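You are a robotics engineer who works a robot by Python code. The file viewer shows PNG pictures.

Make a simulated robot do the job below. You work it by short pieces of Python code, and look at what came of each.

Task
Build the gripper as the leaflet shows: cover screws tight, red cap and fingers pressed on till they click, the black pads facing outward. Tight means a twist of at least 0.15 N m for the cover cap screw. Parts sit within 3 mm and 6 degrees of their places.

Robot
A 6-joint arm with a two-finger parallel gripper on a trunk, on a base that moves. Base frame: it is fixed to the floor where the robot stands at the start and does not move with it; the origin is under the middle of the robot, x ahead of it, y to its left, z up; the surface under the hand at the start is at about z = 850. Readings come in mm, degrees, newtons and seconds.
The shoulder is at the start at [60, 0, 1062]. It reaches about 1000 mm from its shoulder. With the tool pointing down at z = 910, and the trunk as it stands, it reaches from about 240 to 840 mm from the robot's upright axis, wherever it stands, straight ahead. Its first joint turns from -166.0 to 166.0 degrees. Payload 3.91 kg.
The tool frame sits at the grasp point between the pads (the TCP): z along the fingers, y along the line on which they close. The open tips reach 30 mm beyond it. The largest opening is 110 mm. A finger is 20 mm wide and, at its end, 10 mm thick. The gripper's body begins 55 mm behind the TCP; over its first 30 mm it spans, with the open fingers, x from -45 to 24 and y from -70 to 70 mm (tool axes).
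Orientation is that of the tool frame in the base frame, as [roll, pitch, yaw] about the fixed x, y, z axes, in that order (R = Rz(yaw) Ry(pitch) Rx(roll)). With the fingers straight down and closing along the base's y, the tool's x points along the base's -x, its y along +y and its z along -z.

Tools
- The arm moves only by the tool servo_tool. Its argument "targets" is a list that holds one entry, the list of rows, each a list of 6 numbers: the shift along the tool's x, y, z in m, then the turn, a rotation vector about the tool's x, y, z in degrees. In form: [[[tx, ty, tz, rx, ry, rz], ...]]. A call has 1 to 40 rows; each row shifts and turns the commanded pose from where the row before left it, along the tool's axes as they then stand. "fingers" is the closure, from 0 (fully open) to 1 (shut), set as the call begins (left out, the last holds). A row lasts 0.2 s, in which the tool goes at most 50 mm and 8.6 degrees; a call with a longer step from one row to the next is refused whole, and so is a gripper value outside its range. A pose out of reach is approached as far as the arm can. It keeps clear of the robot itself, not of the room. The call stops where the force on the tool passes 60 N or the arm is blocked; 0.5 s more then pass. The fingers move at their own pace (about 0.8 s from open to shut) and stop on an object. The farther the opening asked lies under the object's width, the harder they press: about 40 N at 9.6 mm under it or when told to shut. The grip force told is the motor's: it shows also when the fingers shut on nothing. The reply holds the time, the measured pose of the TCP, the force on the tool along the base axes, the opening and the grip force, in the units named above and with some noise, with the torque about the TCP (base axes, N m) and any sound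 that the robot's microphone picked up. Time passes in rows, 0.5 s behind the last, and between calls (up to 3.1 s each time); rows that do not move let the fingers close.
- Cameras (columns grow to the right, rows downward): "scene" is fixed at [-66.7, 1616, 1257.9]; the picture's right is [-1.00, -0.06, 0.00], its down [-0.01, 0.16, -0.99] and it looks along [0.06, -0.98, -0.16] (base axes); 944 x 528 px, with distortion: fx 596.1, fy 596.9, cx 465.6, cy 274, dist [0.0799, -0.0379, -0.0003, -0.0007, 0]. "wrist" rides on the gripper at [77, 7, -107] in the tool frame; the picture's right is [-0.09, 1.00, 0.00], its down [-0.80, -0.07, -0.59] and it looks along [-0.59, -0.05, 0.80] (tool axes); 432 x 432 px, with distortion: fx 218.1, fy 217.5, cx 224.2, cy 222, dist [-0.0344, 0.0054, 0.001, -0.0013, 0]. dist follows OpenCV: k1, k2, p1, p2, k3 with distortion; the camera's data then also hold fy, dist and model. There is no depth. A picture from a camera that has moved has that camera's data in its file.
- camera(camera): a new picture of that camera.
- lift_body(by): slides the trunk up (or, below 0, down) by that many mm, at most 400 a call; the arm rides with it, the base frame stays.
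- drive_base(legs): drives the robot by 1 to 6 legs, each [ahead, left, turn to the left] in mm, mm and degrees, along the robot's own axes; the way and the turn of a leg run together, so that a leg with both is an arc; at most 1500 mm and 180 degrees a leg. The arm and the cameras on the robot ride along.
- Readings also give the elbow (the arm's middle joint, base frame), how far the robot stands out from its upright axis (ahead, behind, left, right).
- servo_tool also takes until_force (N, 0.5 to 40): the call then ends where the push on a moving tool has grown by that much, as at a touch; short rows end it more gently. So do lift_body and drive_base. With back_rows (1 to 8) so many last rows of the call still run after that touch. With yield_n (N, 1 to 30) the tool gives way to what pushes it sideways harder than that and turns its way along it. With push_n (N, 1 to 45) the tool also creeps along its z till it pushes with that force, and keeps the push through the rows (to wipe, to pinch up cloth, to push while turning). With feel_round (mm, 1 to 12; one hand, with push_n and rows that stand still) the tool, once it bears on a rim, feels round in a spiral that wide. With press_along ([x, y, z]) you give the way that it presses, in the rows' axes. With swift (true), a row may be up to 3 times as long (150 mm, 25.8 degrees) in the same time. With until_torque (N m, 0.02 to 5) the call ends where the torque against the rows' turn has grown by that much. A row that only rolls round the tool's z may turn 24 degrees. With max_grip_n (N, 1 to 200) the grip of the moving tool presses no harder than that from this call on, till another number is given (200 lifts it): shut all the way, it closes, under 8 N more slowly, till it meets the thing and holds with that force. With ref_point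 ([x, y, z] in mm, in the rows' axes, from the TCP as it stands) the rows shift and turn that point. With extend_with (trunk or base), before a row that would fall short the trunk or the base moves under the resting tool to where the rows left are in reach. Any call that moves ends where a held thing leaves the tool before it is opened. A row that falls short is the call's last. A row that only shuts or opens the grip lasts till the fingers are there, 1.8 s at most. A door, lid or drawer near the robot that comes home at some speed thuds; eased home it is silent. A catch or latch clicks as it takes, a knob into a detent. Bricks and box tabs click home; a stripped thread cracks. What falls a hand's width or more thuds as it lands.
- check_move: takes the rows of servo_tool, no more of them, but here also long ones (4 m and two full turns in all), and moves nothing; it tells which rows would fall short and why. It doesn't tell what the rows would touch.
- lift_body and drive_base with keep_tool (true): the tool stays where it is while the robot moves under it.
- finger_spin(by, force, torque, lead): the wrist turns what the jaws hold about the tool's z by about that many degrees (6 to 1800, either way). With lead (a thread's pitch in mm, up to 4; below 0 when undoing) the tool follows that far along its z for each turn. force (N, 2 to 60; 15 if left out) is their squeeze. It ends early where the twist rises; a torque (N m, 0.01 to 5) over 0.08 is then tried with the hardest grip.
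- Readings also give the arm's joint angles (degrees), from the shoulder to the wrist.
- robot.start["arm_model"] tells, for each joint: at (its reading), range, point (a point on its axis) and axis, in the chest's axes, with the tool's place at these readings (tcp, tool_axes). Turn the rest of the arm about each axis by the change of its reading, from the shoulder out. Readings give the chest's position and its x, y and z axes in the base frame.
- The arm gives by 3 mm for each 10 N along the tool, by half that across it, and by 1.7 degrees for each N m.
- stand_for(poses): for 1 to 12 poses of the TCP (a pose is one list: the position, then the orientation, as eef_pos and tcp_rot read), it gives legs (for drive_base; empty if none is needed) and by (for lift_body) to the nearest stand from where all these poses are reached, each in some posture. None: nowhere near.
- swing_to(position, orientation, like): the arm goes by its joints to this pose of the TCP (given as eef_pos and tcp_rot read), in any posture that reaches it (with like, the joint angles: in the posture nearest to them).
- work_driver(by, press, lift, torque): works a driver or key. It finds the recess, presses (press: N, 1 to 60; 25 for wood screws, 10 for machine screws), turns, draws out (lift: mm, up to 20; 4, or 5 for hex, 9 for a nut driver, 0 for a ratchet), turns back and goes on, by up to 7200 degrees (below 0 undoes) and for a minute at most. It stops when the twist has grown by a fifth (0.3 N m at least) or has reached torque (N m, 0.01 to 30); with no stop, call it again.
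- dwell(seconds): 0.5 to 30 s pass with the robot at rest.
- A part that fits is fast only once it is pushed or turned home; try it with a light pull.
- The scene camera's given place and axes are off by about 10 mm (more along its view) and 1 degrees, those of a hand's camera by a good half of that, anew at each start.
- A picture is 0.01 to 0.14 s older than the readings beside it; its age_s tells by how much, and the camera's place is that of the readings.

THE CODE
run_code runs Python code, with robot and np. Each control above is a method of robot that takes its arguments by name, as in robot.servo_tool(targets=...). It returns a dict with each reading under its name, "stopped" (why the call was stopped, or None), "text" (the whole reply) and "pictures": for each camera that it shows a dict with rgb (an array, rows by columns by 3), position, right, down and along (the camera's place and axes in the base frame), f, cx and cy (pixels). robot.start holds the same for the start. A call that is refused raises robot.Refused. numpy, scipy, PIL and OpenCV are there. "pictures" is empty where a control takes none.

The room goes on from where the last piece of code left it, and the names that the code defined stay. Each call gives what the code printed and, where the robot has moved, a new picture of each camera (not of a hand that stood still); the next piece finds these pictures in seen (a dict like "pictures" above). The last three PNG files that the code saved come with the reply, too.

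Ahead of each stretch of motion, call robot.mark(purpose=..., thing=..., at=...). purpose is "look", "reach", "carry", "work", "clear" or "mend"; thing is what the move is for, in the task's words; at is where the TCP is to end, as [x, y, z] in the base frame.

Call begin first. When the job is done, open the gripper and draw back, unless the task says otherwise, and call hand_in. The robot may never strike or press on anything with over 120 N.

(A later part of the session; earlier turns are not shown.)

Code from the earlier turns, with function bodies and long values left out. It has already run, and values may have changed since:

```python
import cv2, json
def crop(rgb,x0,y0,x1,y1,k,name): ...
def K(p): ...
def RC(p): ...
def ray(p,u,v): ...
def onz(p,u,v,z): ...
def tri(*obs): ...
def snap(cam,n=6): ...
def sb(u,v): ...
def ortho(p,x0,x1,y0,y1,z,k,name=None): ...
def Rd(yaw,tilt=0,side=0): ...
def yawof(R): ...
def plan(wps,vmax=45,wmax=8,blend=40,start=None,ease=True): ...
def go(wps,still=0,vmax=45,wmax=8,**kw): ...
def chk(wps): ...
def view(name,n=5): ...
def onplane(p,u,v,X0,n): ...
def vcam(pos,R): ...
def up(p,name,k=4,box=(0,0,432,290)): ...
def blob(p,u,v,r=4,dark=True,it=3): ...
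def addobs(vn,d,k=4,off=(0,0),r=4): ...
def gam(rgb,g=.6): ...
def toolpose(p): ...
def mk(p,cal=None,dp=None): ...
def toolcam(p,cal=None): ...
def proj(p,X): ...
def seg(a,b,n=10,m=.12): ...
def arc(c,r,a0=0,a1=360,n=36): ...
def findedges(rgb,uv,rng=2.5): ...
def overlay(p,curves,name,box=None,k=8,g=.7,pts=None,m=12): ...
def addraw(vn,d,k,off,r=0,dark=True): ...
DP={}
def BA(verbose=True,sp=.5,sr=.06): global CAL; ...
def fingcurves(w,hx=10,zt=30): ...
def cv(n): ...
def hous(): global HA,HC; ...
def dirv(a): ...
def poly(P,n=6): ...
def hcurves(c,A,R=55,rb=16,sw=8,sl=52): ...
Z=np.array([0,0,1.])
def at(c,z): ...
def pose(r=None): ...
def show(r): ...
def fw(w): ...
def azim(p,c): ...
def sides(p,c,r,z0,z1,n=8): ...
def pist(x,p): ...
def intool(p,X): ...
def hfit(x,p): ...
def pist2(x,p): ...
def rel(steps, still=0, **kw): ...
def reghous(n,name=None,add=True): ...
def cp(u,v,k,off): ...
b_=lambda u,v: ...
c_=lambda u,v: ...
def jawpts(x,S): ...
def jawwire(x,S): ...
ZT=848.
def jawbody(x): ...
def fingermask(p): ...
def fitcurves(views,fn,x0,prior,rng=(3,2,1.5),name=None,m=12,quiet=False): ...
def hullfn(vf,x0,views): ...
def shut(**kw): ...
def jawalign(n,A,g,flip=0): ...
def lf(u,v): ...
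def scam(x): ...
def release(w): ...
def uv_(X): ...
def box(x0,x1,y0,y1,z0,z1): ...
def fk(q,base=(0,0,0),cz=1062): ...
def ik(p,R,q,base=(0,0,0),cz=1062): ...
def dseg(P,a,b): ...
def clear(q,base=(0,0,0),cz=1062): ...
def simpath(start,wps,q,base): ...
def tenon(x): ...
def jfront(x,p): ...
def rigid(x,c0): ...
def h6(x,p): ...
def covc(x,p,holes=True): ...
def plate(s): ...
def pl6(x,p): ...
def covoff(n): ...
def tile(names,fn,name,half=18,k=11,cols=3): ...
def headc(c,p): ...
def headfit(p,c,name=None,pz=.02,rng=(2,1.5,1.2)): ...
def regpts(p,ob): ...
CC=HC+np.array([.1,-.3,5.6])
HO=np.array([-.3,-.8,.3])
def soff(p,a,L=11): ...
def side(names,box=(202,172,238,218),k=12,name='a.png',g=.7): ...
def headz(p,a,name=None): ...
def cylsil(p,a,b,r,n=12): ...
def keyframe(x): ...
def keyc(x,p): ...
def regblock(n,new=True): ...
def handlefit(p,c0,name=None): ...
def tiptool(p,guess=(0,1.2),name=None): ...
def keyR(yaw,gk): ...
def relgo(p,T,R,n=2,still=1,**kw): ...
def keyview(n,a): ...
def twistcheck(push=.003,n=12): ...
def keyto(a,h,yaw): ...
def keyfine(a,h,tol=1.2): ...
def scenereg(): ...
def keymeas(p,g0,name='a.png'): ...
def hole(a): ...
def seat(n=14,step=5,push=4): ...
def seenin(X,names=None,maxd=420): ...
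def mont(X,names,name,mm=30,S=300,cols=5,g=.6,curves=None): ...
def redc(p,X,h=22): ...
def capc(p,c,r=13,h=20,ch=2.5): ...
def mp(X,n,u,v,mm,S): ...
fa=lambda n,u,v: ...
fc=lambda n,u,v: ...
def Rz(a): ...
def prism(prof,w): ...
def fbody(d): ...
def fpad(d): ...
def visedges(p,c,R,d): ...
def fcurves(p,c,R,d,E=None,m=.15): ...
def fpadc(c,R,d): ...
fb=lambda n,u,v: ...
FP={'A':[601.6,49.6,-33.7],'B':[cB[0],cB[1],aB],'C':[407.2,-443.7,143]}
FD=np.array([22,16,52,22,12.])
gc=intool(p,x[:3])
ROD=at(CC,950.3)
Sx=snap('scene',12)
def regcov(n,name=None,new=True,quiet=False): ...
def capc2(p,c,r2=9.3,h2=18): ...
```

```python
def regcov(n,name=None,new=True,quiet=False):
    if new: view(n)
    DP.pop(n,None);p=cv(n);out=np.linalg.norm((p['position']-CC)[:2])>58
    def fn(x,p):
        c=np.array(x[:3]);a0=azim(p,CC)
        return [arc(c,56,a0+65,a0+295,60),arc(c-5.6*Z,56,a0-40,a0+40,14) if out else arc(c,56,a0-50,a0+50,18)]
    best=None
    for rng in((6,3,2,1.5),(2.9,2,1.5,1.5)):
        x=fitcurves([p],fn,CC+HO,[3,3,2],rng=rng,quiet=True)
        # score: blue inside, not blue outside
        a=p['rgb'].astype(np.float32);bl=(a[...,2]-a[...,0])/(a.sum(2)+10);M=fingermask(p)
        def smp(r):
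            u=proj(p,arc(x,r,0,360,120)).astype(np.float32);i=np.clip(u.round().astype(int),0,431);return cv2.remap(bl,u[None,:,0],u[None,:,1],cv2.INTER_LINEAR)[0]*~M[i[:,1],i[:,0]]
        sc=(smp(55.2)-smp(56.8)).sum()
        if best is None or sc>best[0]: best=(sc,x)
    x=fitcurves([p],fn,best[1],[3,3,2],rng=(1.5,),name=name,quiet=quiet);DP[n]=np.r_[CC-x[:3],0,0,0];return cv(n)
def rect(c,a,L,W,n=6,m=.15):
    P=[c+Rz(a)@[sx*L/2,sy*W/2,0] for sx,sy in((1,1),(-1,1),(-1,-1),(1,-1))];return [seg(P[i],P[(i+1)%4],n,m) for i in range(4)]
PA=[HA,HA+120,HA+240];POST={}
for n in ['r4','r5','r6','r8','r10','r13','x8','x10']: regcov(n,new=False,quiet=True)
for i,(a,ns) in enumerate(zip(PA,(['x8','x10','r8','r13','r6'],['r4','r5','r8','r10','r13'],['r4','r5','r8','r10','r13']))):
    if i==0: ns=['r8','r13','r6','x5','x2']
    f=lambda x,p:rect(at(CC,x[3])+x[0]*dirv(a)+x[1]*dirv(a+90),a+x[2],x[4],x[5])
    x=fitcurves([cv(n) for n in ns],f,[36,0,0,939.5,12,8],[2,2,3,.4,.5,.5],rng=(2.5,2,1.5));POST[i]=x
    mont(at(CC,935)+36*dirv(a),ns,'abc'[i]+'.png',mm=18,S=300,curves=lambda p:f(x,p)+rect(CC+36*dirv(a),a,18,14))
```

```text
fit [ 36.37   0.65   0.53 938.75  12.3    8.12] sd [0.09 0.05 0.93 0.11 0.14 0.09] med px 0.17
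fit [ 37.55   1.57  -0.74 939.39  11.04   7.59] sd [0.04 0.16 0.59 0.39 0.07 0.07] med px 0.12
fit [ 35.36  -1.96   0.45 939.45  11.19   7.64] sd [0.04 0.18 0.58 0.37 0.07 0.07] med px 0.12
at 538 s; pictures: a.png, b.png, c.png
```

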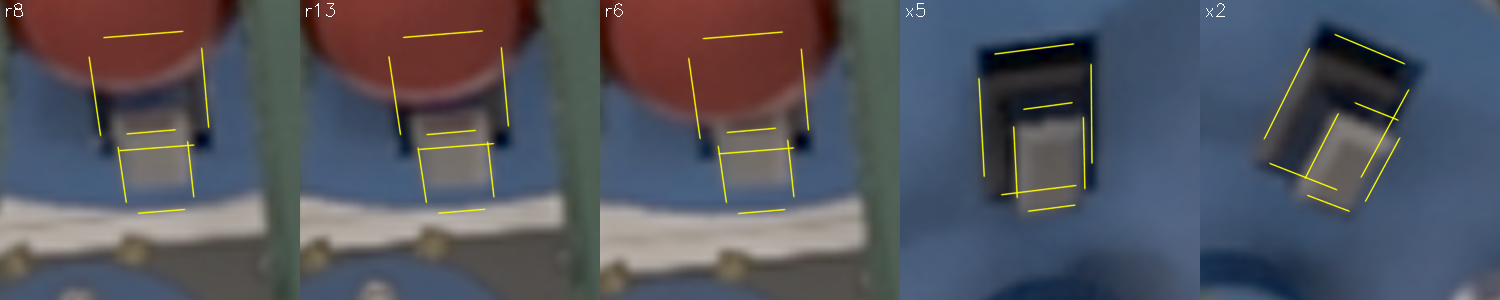

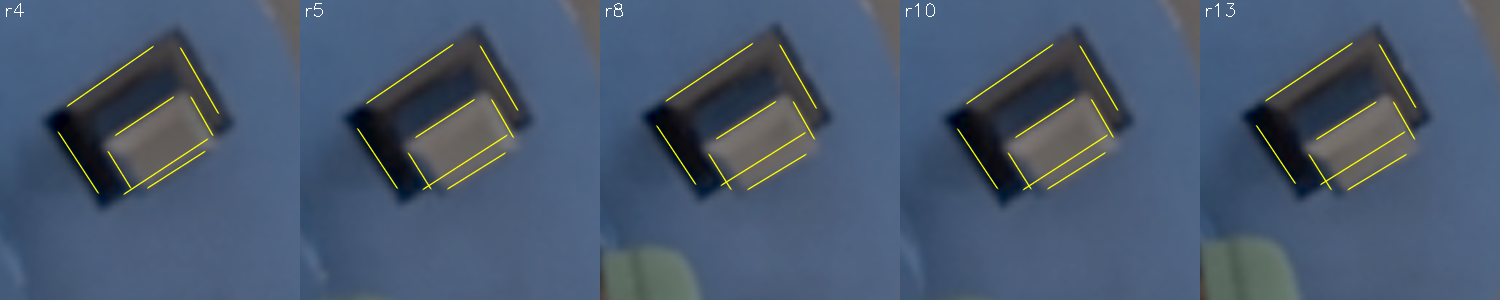

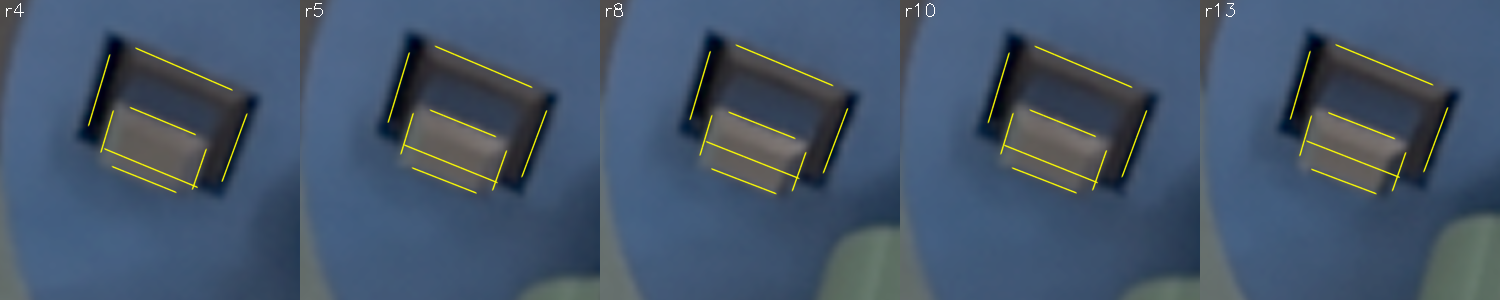

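```python
cand=['s8','t7','u7','v5','v6','v7','v8','x1','x2','x3','x4','x5','x6','x7','x8','x10','r4','r13']
for n in cand: regcov(n,new=False,quiet=True)
print([(n,round(yawof(cv(n)['tool'][1]))) for n in cand])
def keyfree(p,X):
    u=proj(p,X)[0];return not(172<u[0]<262 and u[1]>160)
for i,a in enumerate(PA):
    X=at(CC,937)+36*dirv(a);ns=[n for n in cand if keyfree(cv(n),X) and not fingermask(cv(n))[tuple(proj(cv(n),X)[0][::-1].astype(int))]]
    f=lambda x,p:rect(at(CC,x[3])+x[0]*dirv(a)+x[1]*dirv(a+90),a+x[2],x[4],x[5])
    x=fitcurves([cv(n) for n in ns],f,[36,0,0,937,11.5,7.7],[2,2,3,4,.5,.5],rng=(2,1.5,1.5));POST[i]=x
    mont(X,ns,'abc'[i]+'.png',mm=18,S=300,curves=lambda p:f(x,p))
```

```text
[('s8', 158), ('t7', 20), ('u7', -21), ('v5', -21), ('v6', -21), ('v7', 174), ('v8', -46), ('x1', -32), ('x2', -174), ('x3', 127), ('x4', 57), ('x5', 157), ('x6', 99), ('x7', -30), ('x8', 30), ('x10', 14), ('r4', -21), ('r13', -21)]
fit [ 35.48   0.3   -0.74 936.94  12.23   8.19] sd [0.06 0.03 0.58 0.18 0.13 0.07] med px 0.28
fit [ 37.27   0.21  -0.28 936.53  11.11   8.08] sd [0.03 0.03 0.49 0.08 0.05 0.06] med px 0.23
fit [ 35.61  -0.31   0.48 936.19  11.31   7.95] sd [0.03 0.03 0.48 0.08 0.05 0.06] med px 0.22
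at 538 s; pictures: a.png, b.png, c.png
```

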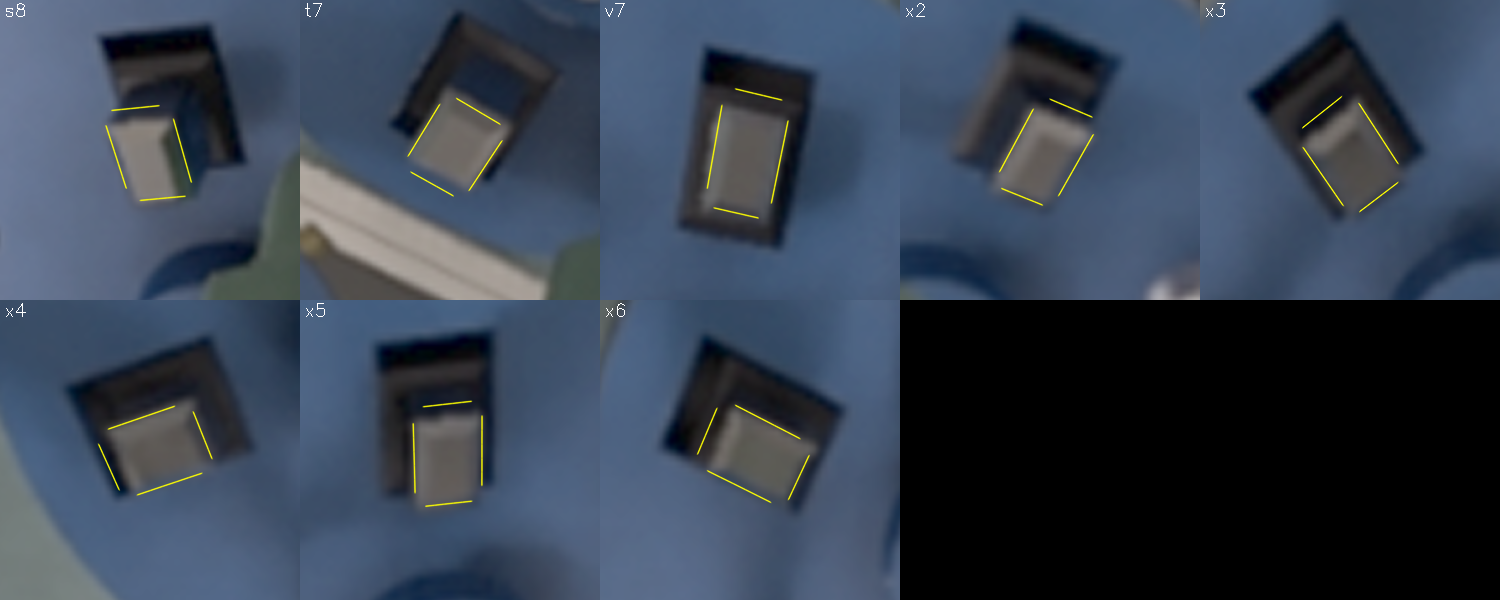

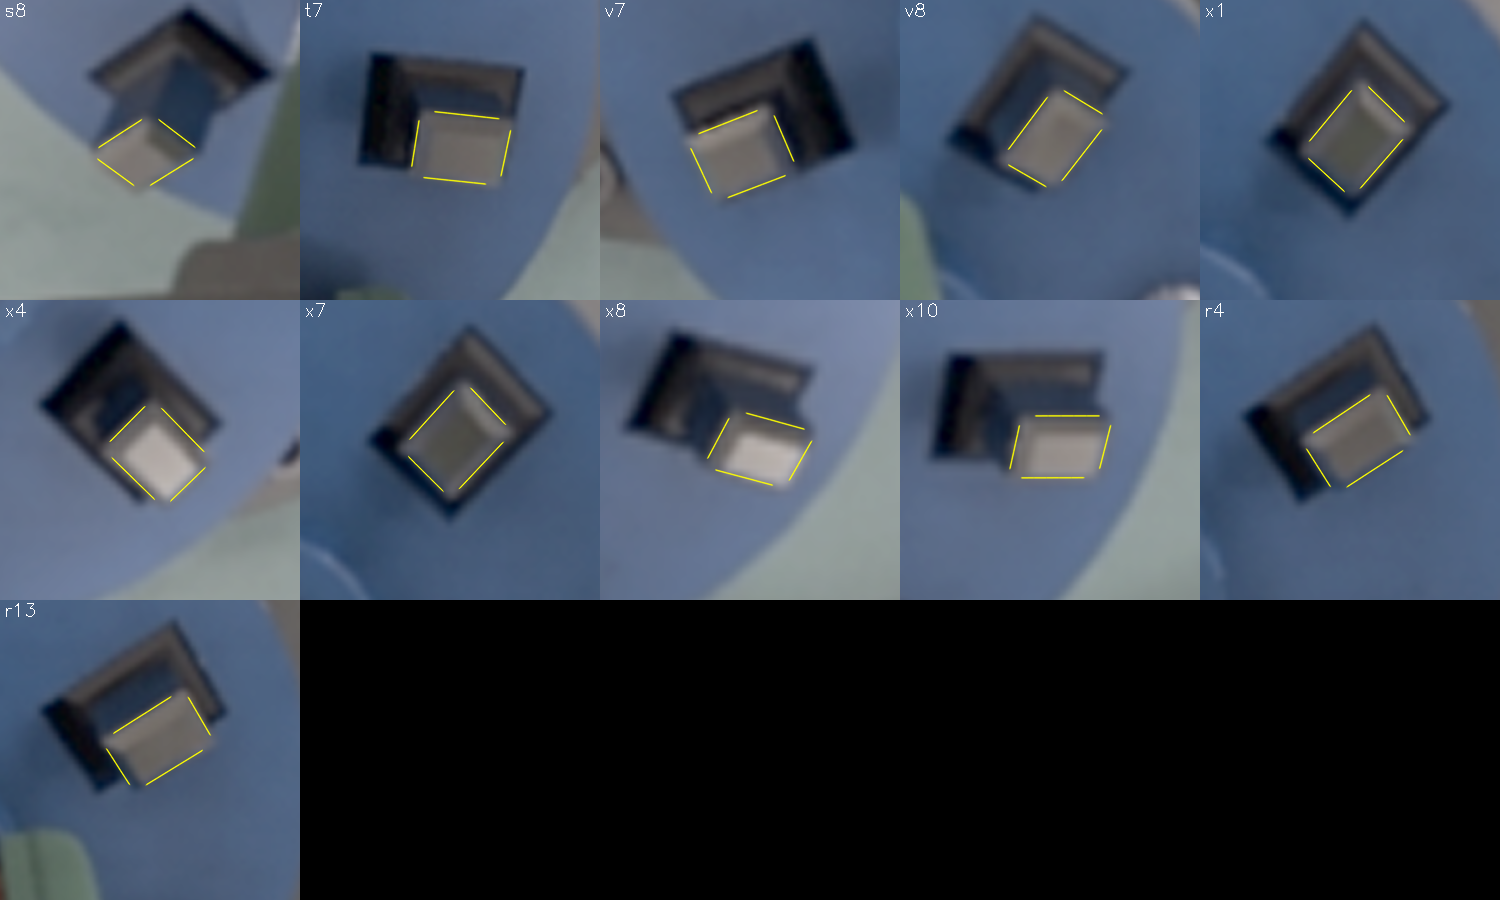

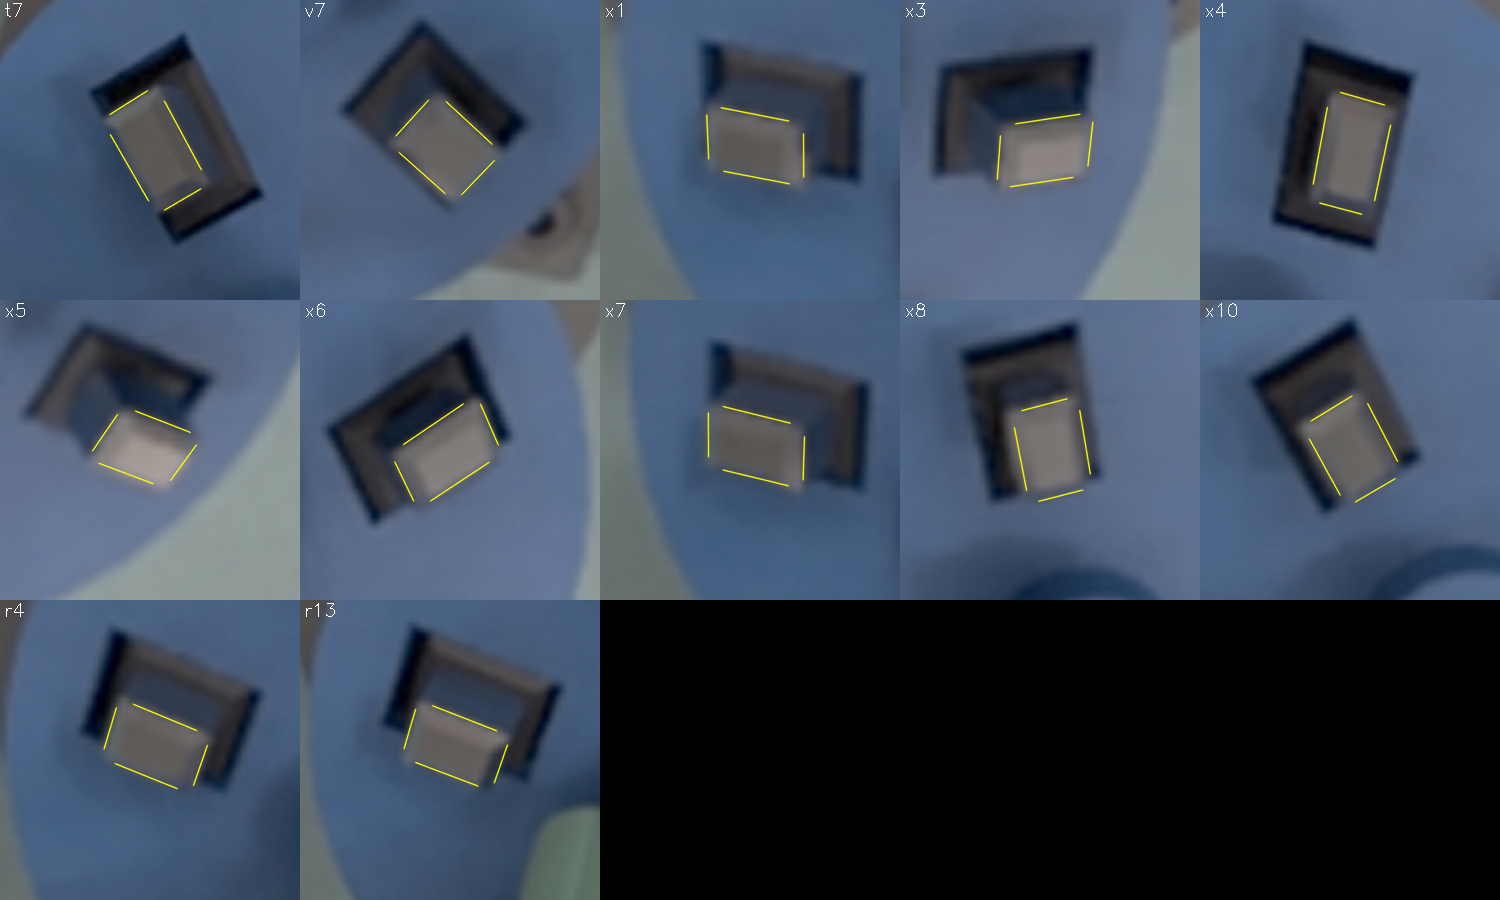

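```python
PZ=938.5
PP=[at(CC,PZ)+r_*dirv(a)+l*dirv(a+90) for a,(r_,l) in zip(PA,((35.2,.3),(37.3,.2),(35.6,-.3)))]
p0,R0_=pose()
robot.mark(purpose='clear',thing='red cap',at=[float(v) for v in p0+35*Z])
show(release(30))
def fpos(k): return np.array([FP[k][0],FP[k][1],ZT])
def fitfinger(p,c,a,name=None,prior=(3,3,1.5,3),rng=(4,2.5,1.5,1.5)):
    E=visedges(p,c,Rz(a),FD)
    x=fitcurves([p],lambda x,p:fcurves(p,np.array(x[:3]),Rz(x[3]),FD,E),[*c,a],list(prior),rng=rng,name=name);return np.array(x[:3]),x[3]
cA=fpos('A');RA=Rd(FP['A'][2])
robot.mark(purpose='reach',thing='first finger',at=[float(v) for v in cA+45*Z])
r=go([(p0+34*Z,R0_,25),(at(p0+(cA-p0)*.15,1008),R0_),(at(p0+(cA-p0)*.75,985),RA),(cA+98*Z,RA,25)],still=2,fingers=fw(34))
view('f1');p=cv('f1');t,R=p['tool']
c,a=fitfinger(p,cA,FP['A'][2],'a.png');print(intool(p,c),a-yawof(R))
```

```text
t 539.1 p [ 555.55 -135.13  968.34] eef [556.1, -134.4, 970.1] yaw -21.0 z [ 0.2 -0.1] F [0.0, -0.2, 0.3] T [-0.04, 0.01, -0.03] w 29.6 g 0.0 stop: None
    mean force: [0.29, -0.32, -1.22] | joint angles: [46.7, 38.3, 0.0, 88.4, 0.0, 53.1, -26.0] | joints allow a turn about the tool's z of: [190.0, -140.0]
t 541.8 p [602.67  50.3  947.28] eef [603.7, 50.5, 948.7] yaw -34.3 z [-0.3 -0.1] F [-0.1, 0.0, -0.4] T [-0.01, -0.03, 0.04] w 33.4 g 0.1 stop: None
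    mean force: [0.12, -0.11, -0.28] | joint angles: [23.2, 31.9, 0.0, 105.7, -0.2, 42.5, 10.9] | joints allow a turn about the tool's z of: [160.0, -180.0]
fit [601.02  48.24 846.98 -34.49] sd [0.16 0.16 0.47 0.42] med px 0.14
a.png box (193, 134, 240, 209) k 14
[ -0.13  -2.19 100.31] -0.1469044597396163
at 542 s; pictures: scene, wrist, a.png
```

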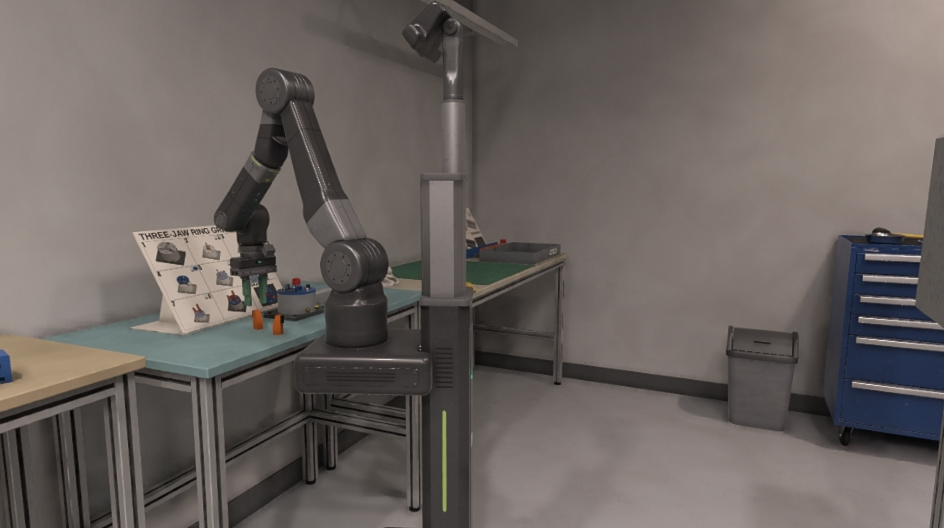

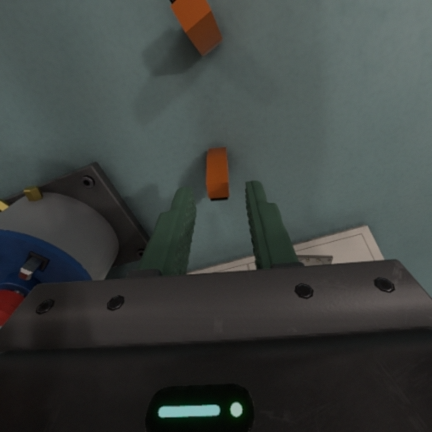

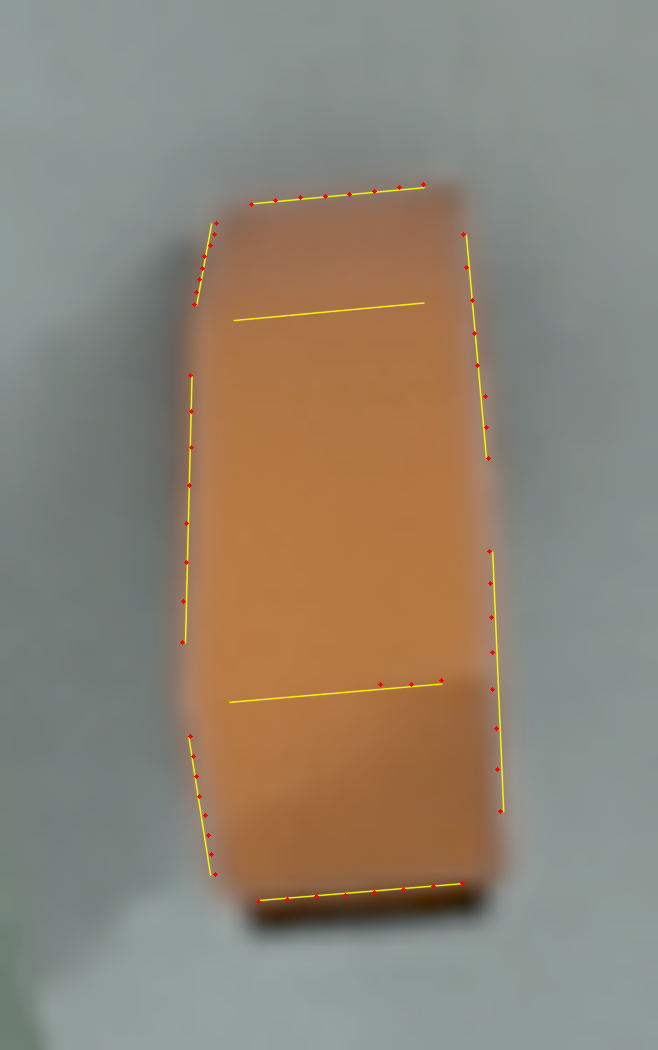

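```python
r=show(robot.servo_tool(targets=[plan([(c+47*Z,Rd(a),20)],start=p['tool'])+[[0.]*6]],fingers=fw(28)))
view('f2');p=cv('f2');t,R=p['tool']
c,a=fitfinger(p,c,a,'a.png');print(intool(p,c),a-yawof(R))
```

```text
t 543.2 p [602.02  47.86 896.08] eef [602.2, 48.4, 896.0] yaw -34.3 z [0.1 0.1] F [1.3, 0.5, -0.3] T [0.0, 0.0, -0.01] w 27.4 g 0.0 stop: None
    joint angles: [23.7, 38.8, 0.0, 107.3, 0.2, 33.7, 10.1] | joints allow a turn about the tool's z of: [160.0, -180.0]
fit [601.21  48.19 848.33 -33.97] sd [0.12 0.12 0.22 0.28] med px 0.12
a.png box (191, 156, 246, 254) k 12
[ 0.91 -0.28 47.75] 0.31239975222412397
at 543 s; pictures: scene, wrist, a.png
```

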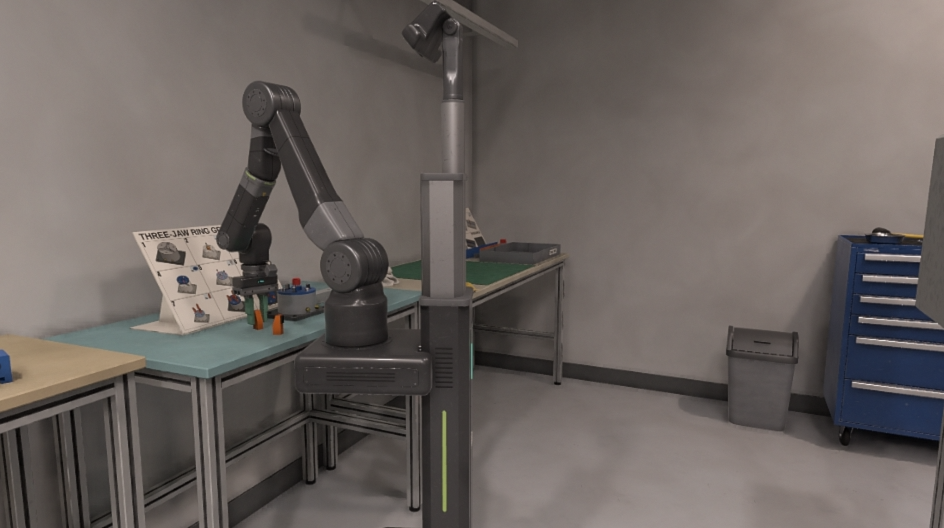

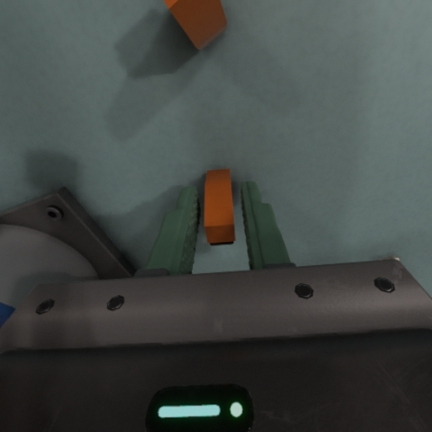

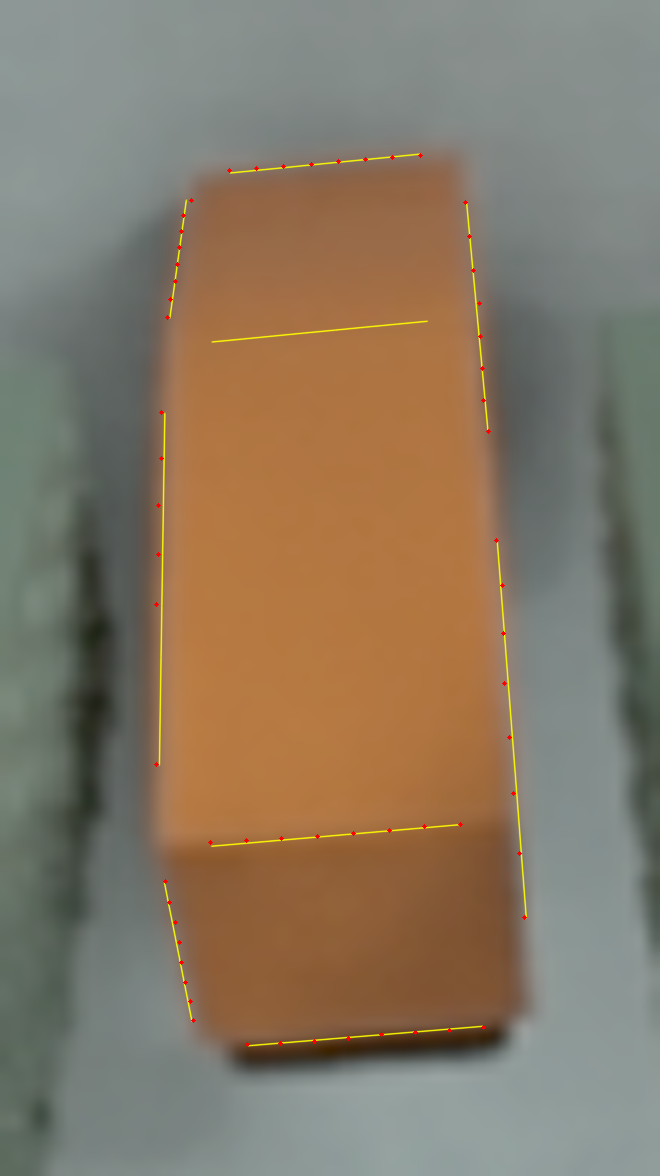

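```python
shut()
view('f3');p=cv('f3');t,R=p['tool']
c,a=fitfinger(p,c,a,None,prior=(.5,.5,.3,.5),rng=(2,1.5));gf=intool(p,c);print(gf,a-yawof(R));gf[1]=-.1
R1=Rd(HA);T=PP[0]+15*Z-R1@gf
robot.mark(purpose='carry',thing='first finger',at=[float(v) for v in PP[0]-R1@gf])
r=go([(t+25*Z,R,25),(at(t+(T-t)*.45,1012),R1),(T+[1,14,6],R1),(T,R1,15)],still=2)
def postc(i,p=None):
    a=PA[i];return rect(at(PP[i],936.5),a,12,8,m=0)+rect(CC+36*dirv(a),a,18,14,m=0)
def fview(n,i,flip,name='b.png',new=True):
    p=regcov(n,new=new,name='a.png');t,R=p['tool'];c=t+R@gf;d=c-PP[i];print('off',d,'rad,tan',d@dirv(PA[i]),d@dirv(PA[i]+90),'yaw',yawof(R))
    Rf=R@Rd(0).T@Rz(180*flip)
    overlay(p,fcurves(p,c,Rf,FD,m=0)+postc(i),name,g=.55);return p,d
p,d=fview('f4',0,0)
```

```text
t 543.9 p [601.84  48.14 896.4 ] eef [602.0, 48.7, 896.3] yaw -34.3 z [0.1 0.1] F [0.2, -0.5, 0.4] T [0.0, 0.01, 0.0] w 15.4 g 39.7 stop: None
    mean force: [-0.18, 0.12, -0.14] | joint angles: [23.6, 38.7, 0.0, 107.3, 0.3, 33.8, 10.1] | joints allow a turn about the tool's z of: [160.0, -180.0]
fit [601.36  48.25 848.38 -33.99] sd [0.11 0.12 0.2  0.44] med px 0.09
[ 0.47 -0.29 48.02] 0.298209284190186
t 546.4 p [ 586.42 -151.03  998.86] eef [587.2, -149.6, 999.2] yaw -21.2 z [0.3 0.2] F [0.2, -0.3, -0.2] T [0.02, 0.02, -0.01] w 15.4 g 39.9 stop: None
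    mean force: [0.07, -0.22, -0.29] | joint angles: [45.4, 38.7, 0.0, 81.3, 0.4, 59.8, -24.8] | joints allow a turn about the tool's z of: [190.0, -140.0]
fit [ 555.97 -136.99  923.81] sd [0.04 0.04 0.11] med px 0.10
a.png box (128, 18, 305, 205) k 6
off [-2.72 -1.4  11.92] rad,tan -2.0305394819690683 -2.2892550338744995 yaw -21.21688179550013
b.png box (191, 148, 247, 255) k 11
at 546 s; pictures: scene, wrist, a.png, b.png
```

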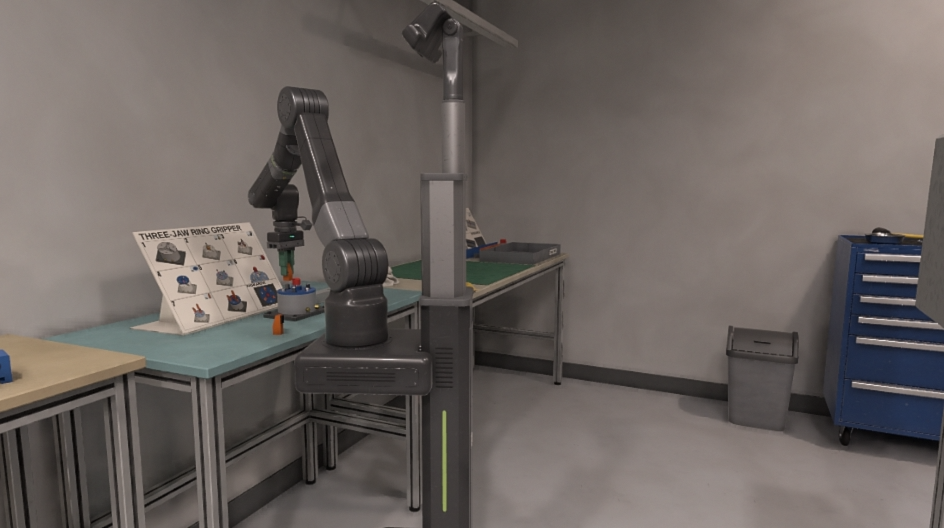

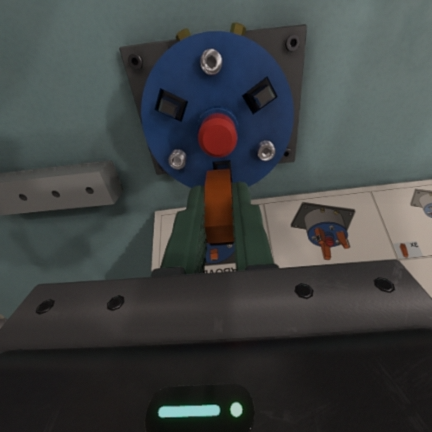

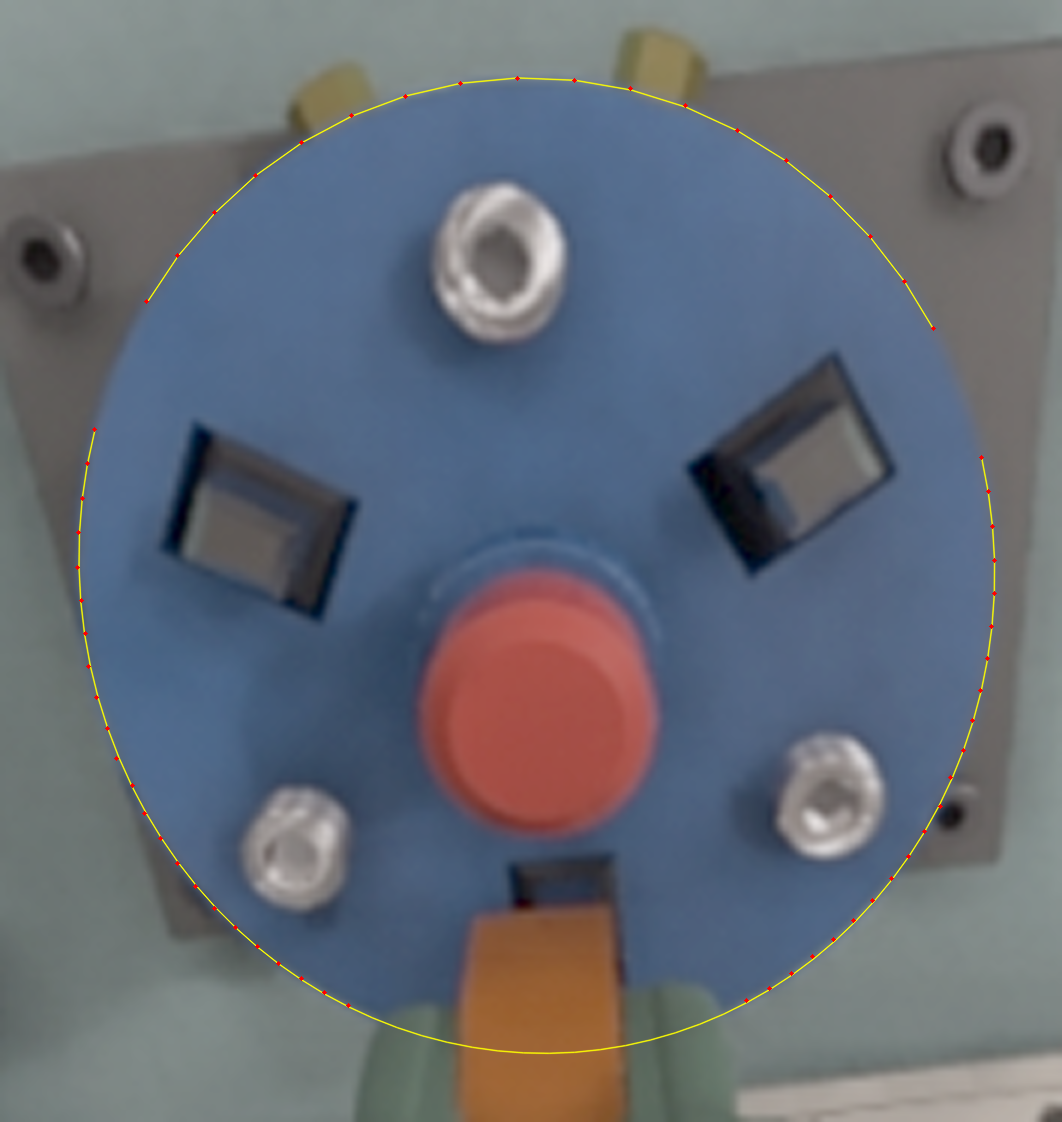

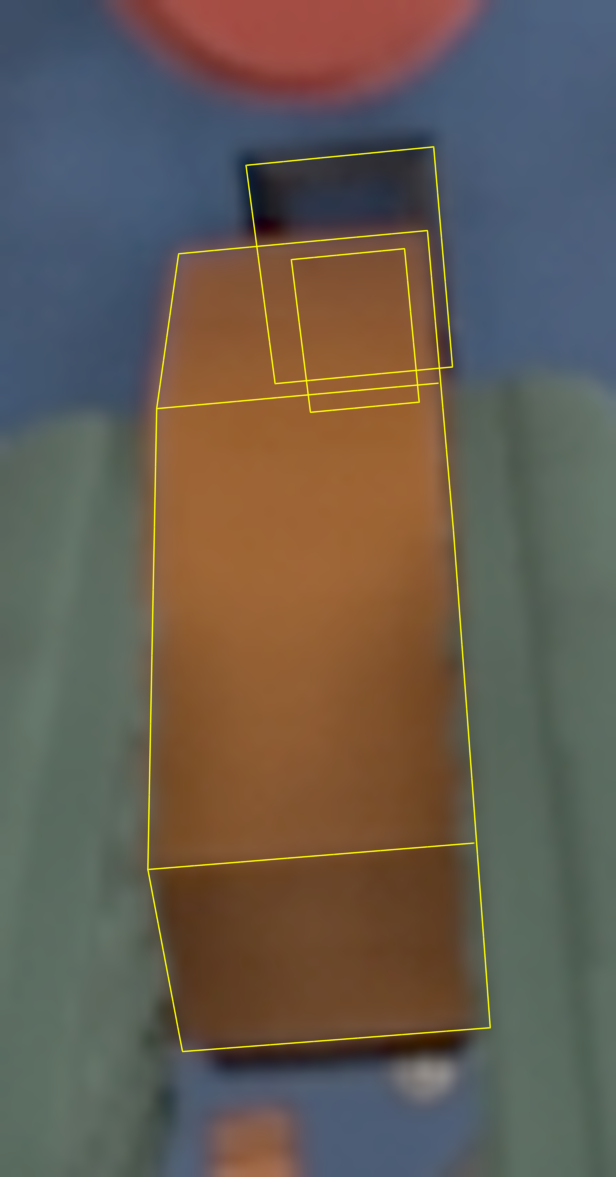

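```python
gf[1]=-.3;PP[0]=at(CC,PZ)+35.2*dirv(PA[0])+.1*dirv(PA[0]+90)
r=relgo(p,PP[0]+4*Z-R1@gf,R1,still=2)
p,d=fview('f5',0,0)
Sx=snap('scene',8);crop(gam(Sx['rgb'],.7),270,250,325,305,16,'c.png')
```

```text
t 547.4 p [ 591.33 -148.43  989.84] eef [591.9, -147.8, 989.9] yaw -21.1 z [-0.1  0.1] F [-0.2, 0.9, -1.0] T [0.0, 0.0, -0.02] w 15.4 g 39.4 stop: None
    mean force: [0.34, 0.08, -0.48] | joint angles: [44.7, 39.7, 0.0, 81.5, -0.1, 58.8, -23.9] | joints allow a turn about the tool's z of: [190.0, -140.0]
fit [ 556.29 -136.08  924.06] sd [0.04 0.04 0.09] med px 0.10
a.png box (119, 9, 305, 207) k 6
off [1.53 0.18 2.66] rad,tan 1.3641094294769858 0.7172294096198226 yaw -21.09541818916944
b.png box (191, 149, 246, 255) k 11
at 547 s; pictures: scene, wrist, a.png, b.png, c.png
```

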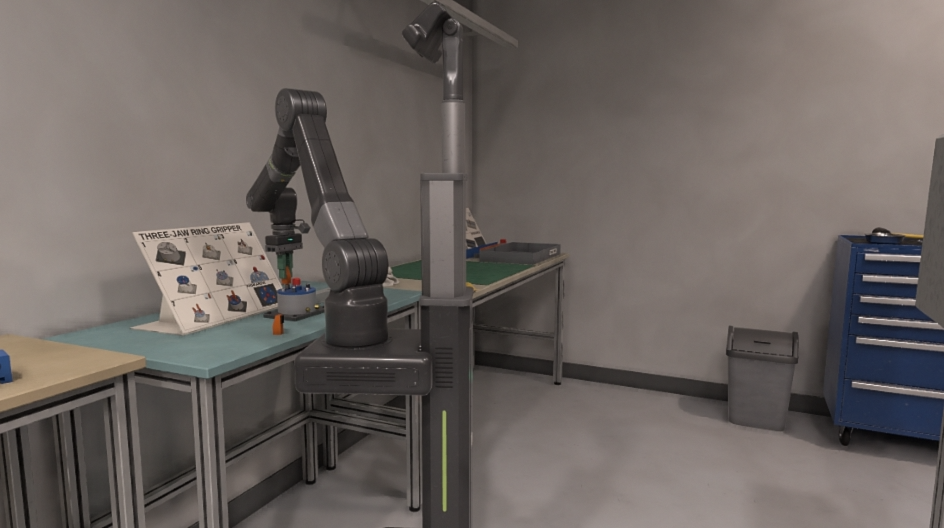

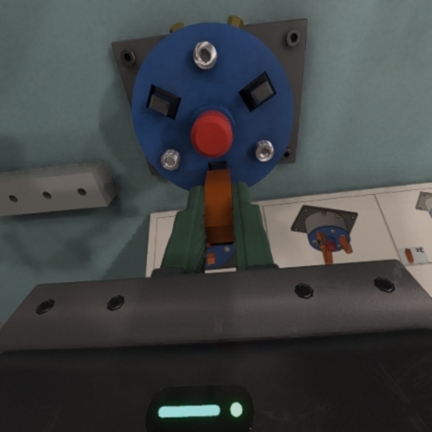

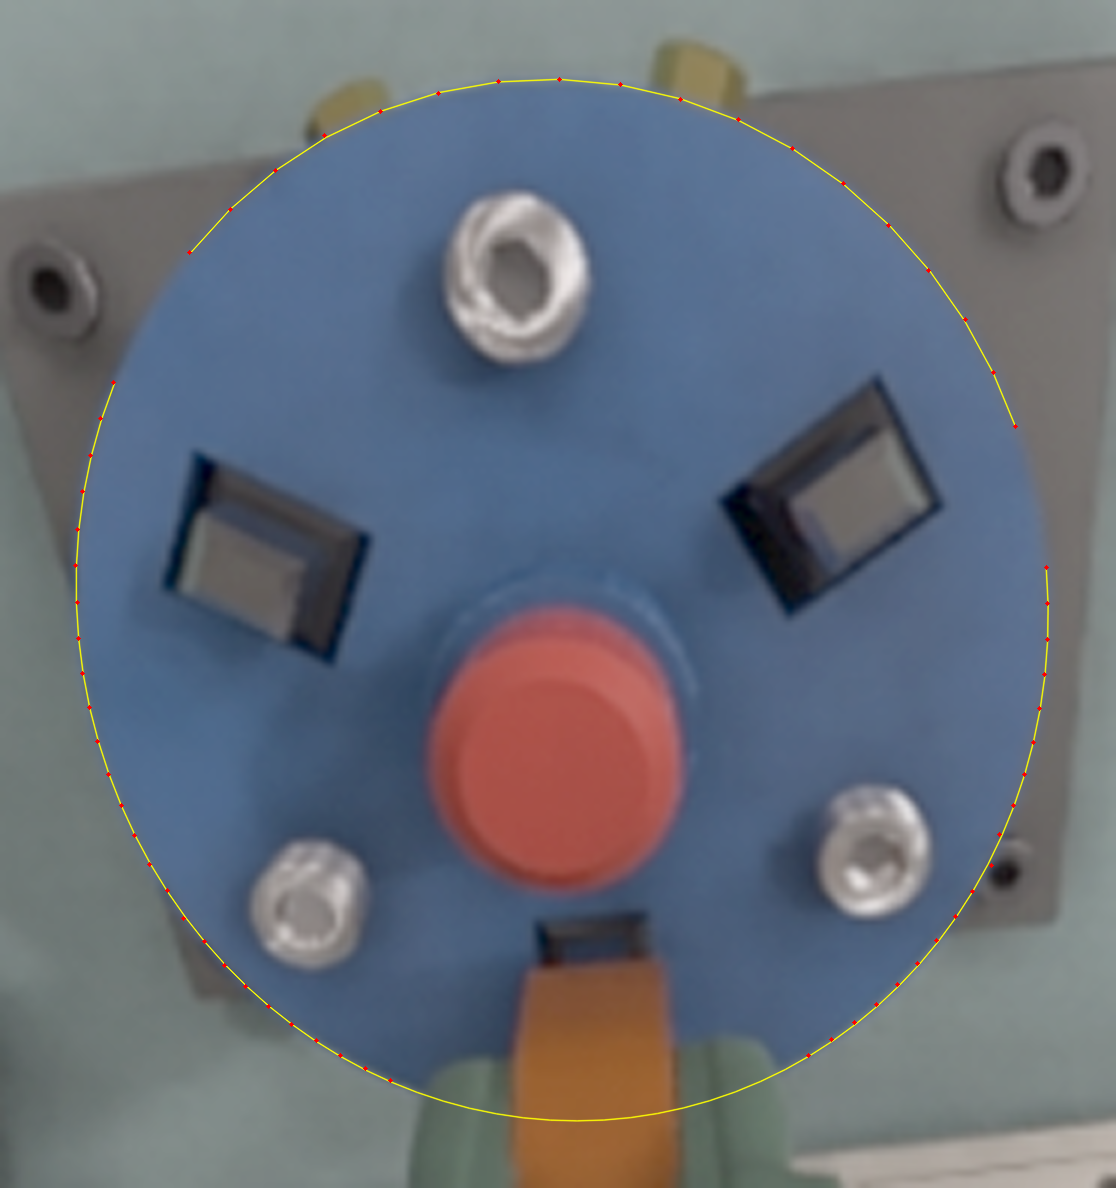

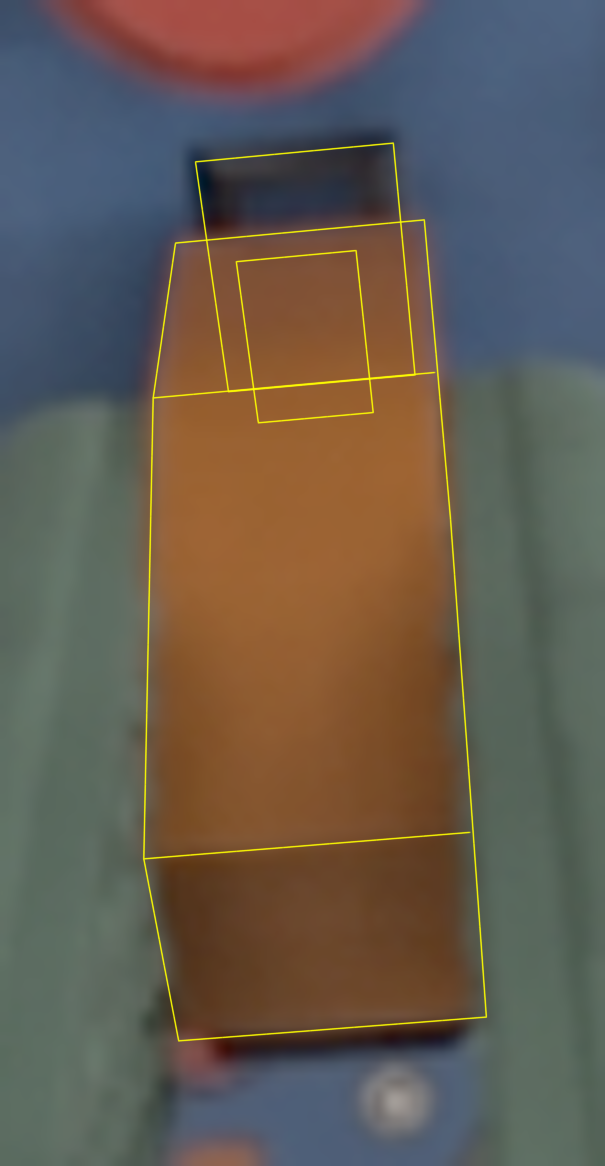

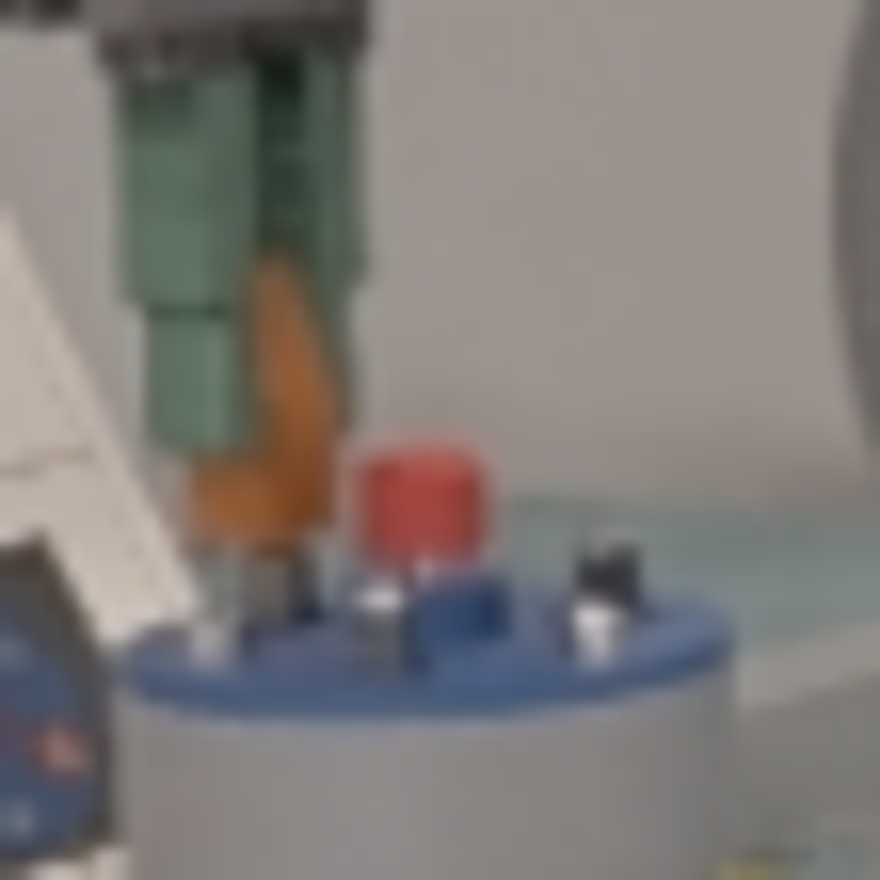

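```python
robot.mark(purpose='work',thing='first finger',at=[float(v) for v in PP[0]-14*Z-R1@gf])
e=-1.75*dirv(PA[0])-.75*dirv(PA[0]+90)
r=rel([(e[0],e[1],-.3,2),(0,0,-20,10)],until_force=5)
p,d=fview('f6',0,0)
Sx=snap('scene',8);crop(gam(Sx['rgb'],.7),270,250,325,305,16,'c.png')
```

```text
t 550.5 p [ 588.74 -147.52  974.01] eef [591.1, -148.0, 974.0] yaw -21.1 z [-0.1  0. ] F [0.0, -0.1, 0.7] T [-0.01, -0.03, 0.01] w 15.4 g 40.1 stop: stopped in row 12: the force on the tool changed by as much as was asked; the commanded pose now lies on the row's line, as far along as the tool got
    joint angles: [44.9, 40.9, 0.0, 82.5, -0.1, 56.6, -24.1] | joints allow a turn about the tool's z of: [190.0, -140.0] | heard: snap | stopped in row 12: the force on the tool changed by as much as was asked; the commanded pose now lies on the row's line, as far along as the tool got
fit [ 555.47 -135.1   923.73] sd [0.04 0.03 0.09] med px 0.08
a.png box (112, 8, 312, 218) k 5
off [ -0.2    0.09 -12.85] rad,tan -0.2213850882337479 0.015147227244496424 yaw -21.067789180542988
b.png box (191, 156, 246, 255) k 12
at 550 s; pictures: scene, wrist, a.png, b.png, c.png
```

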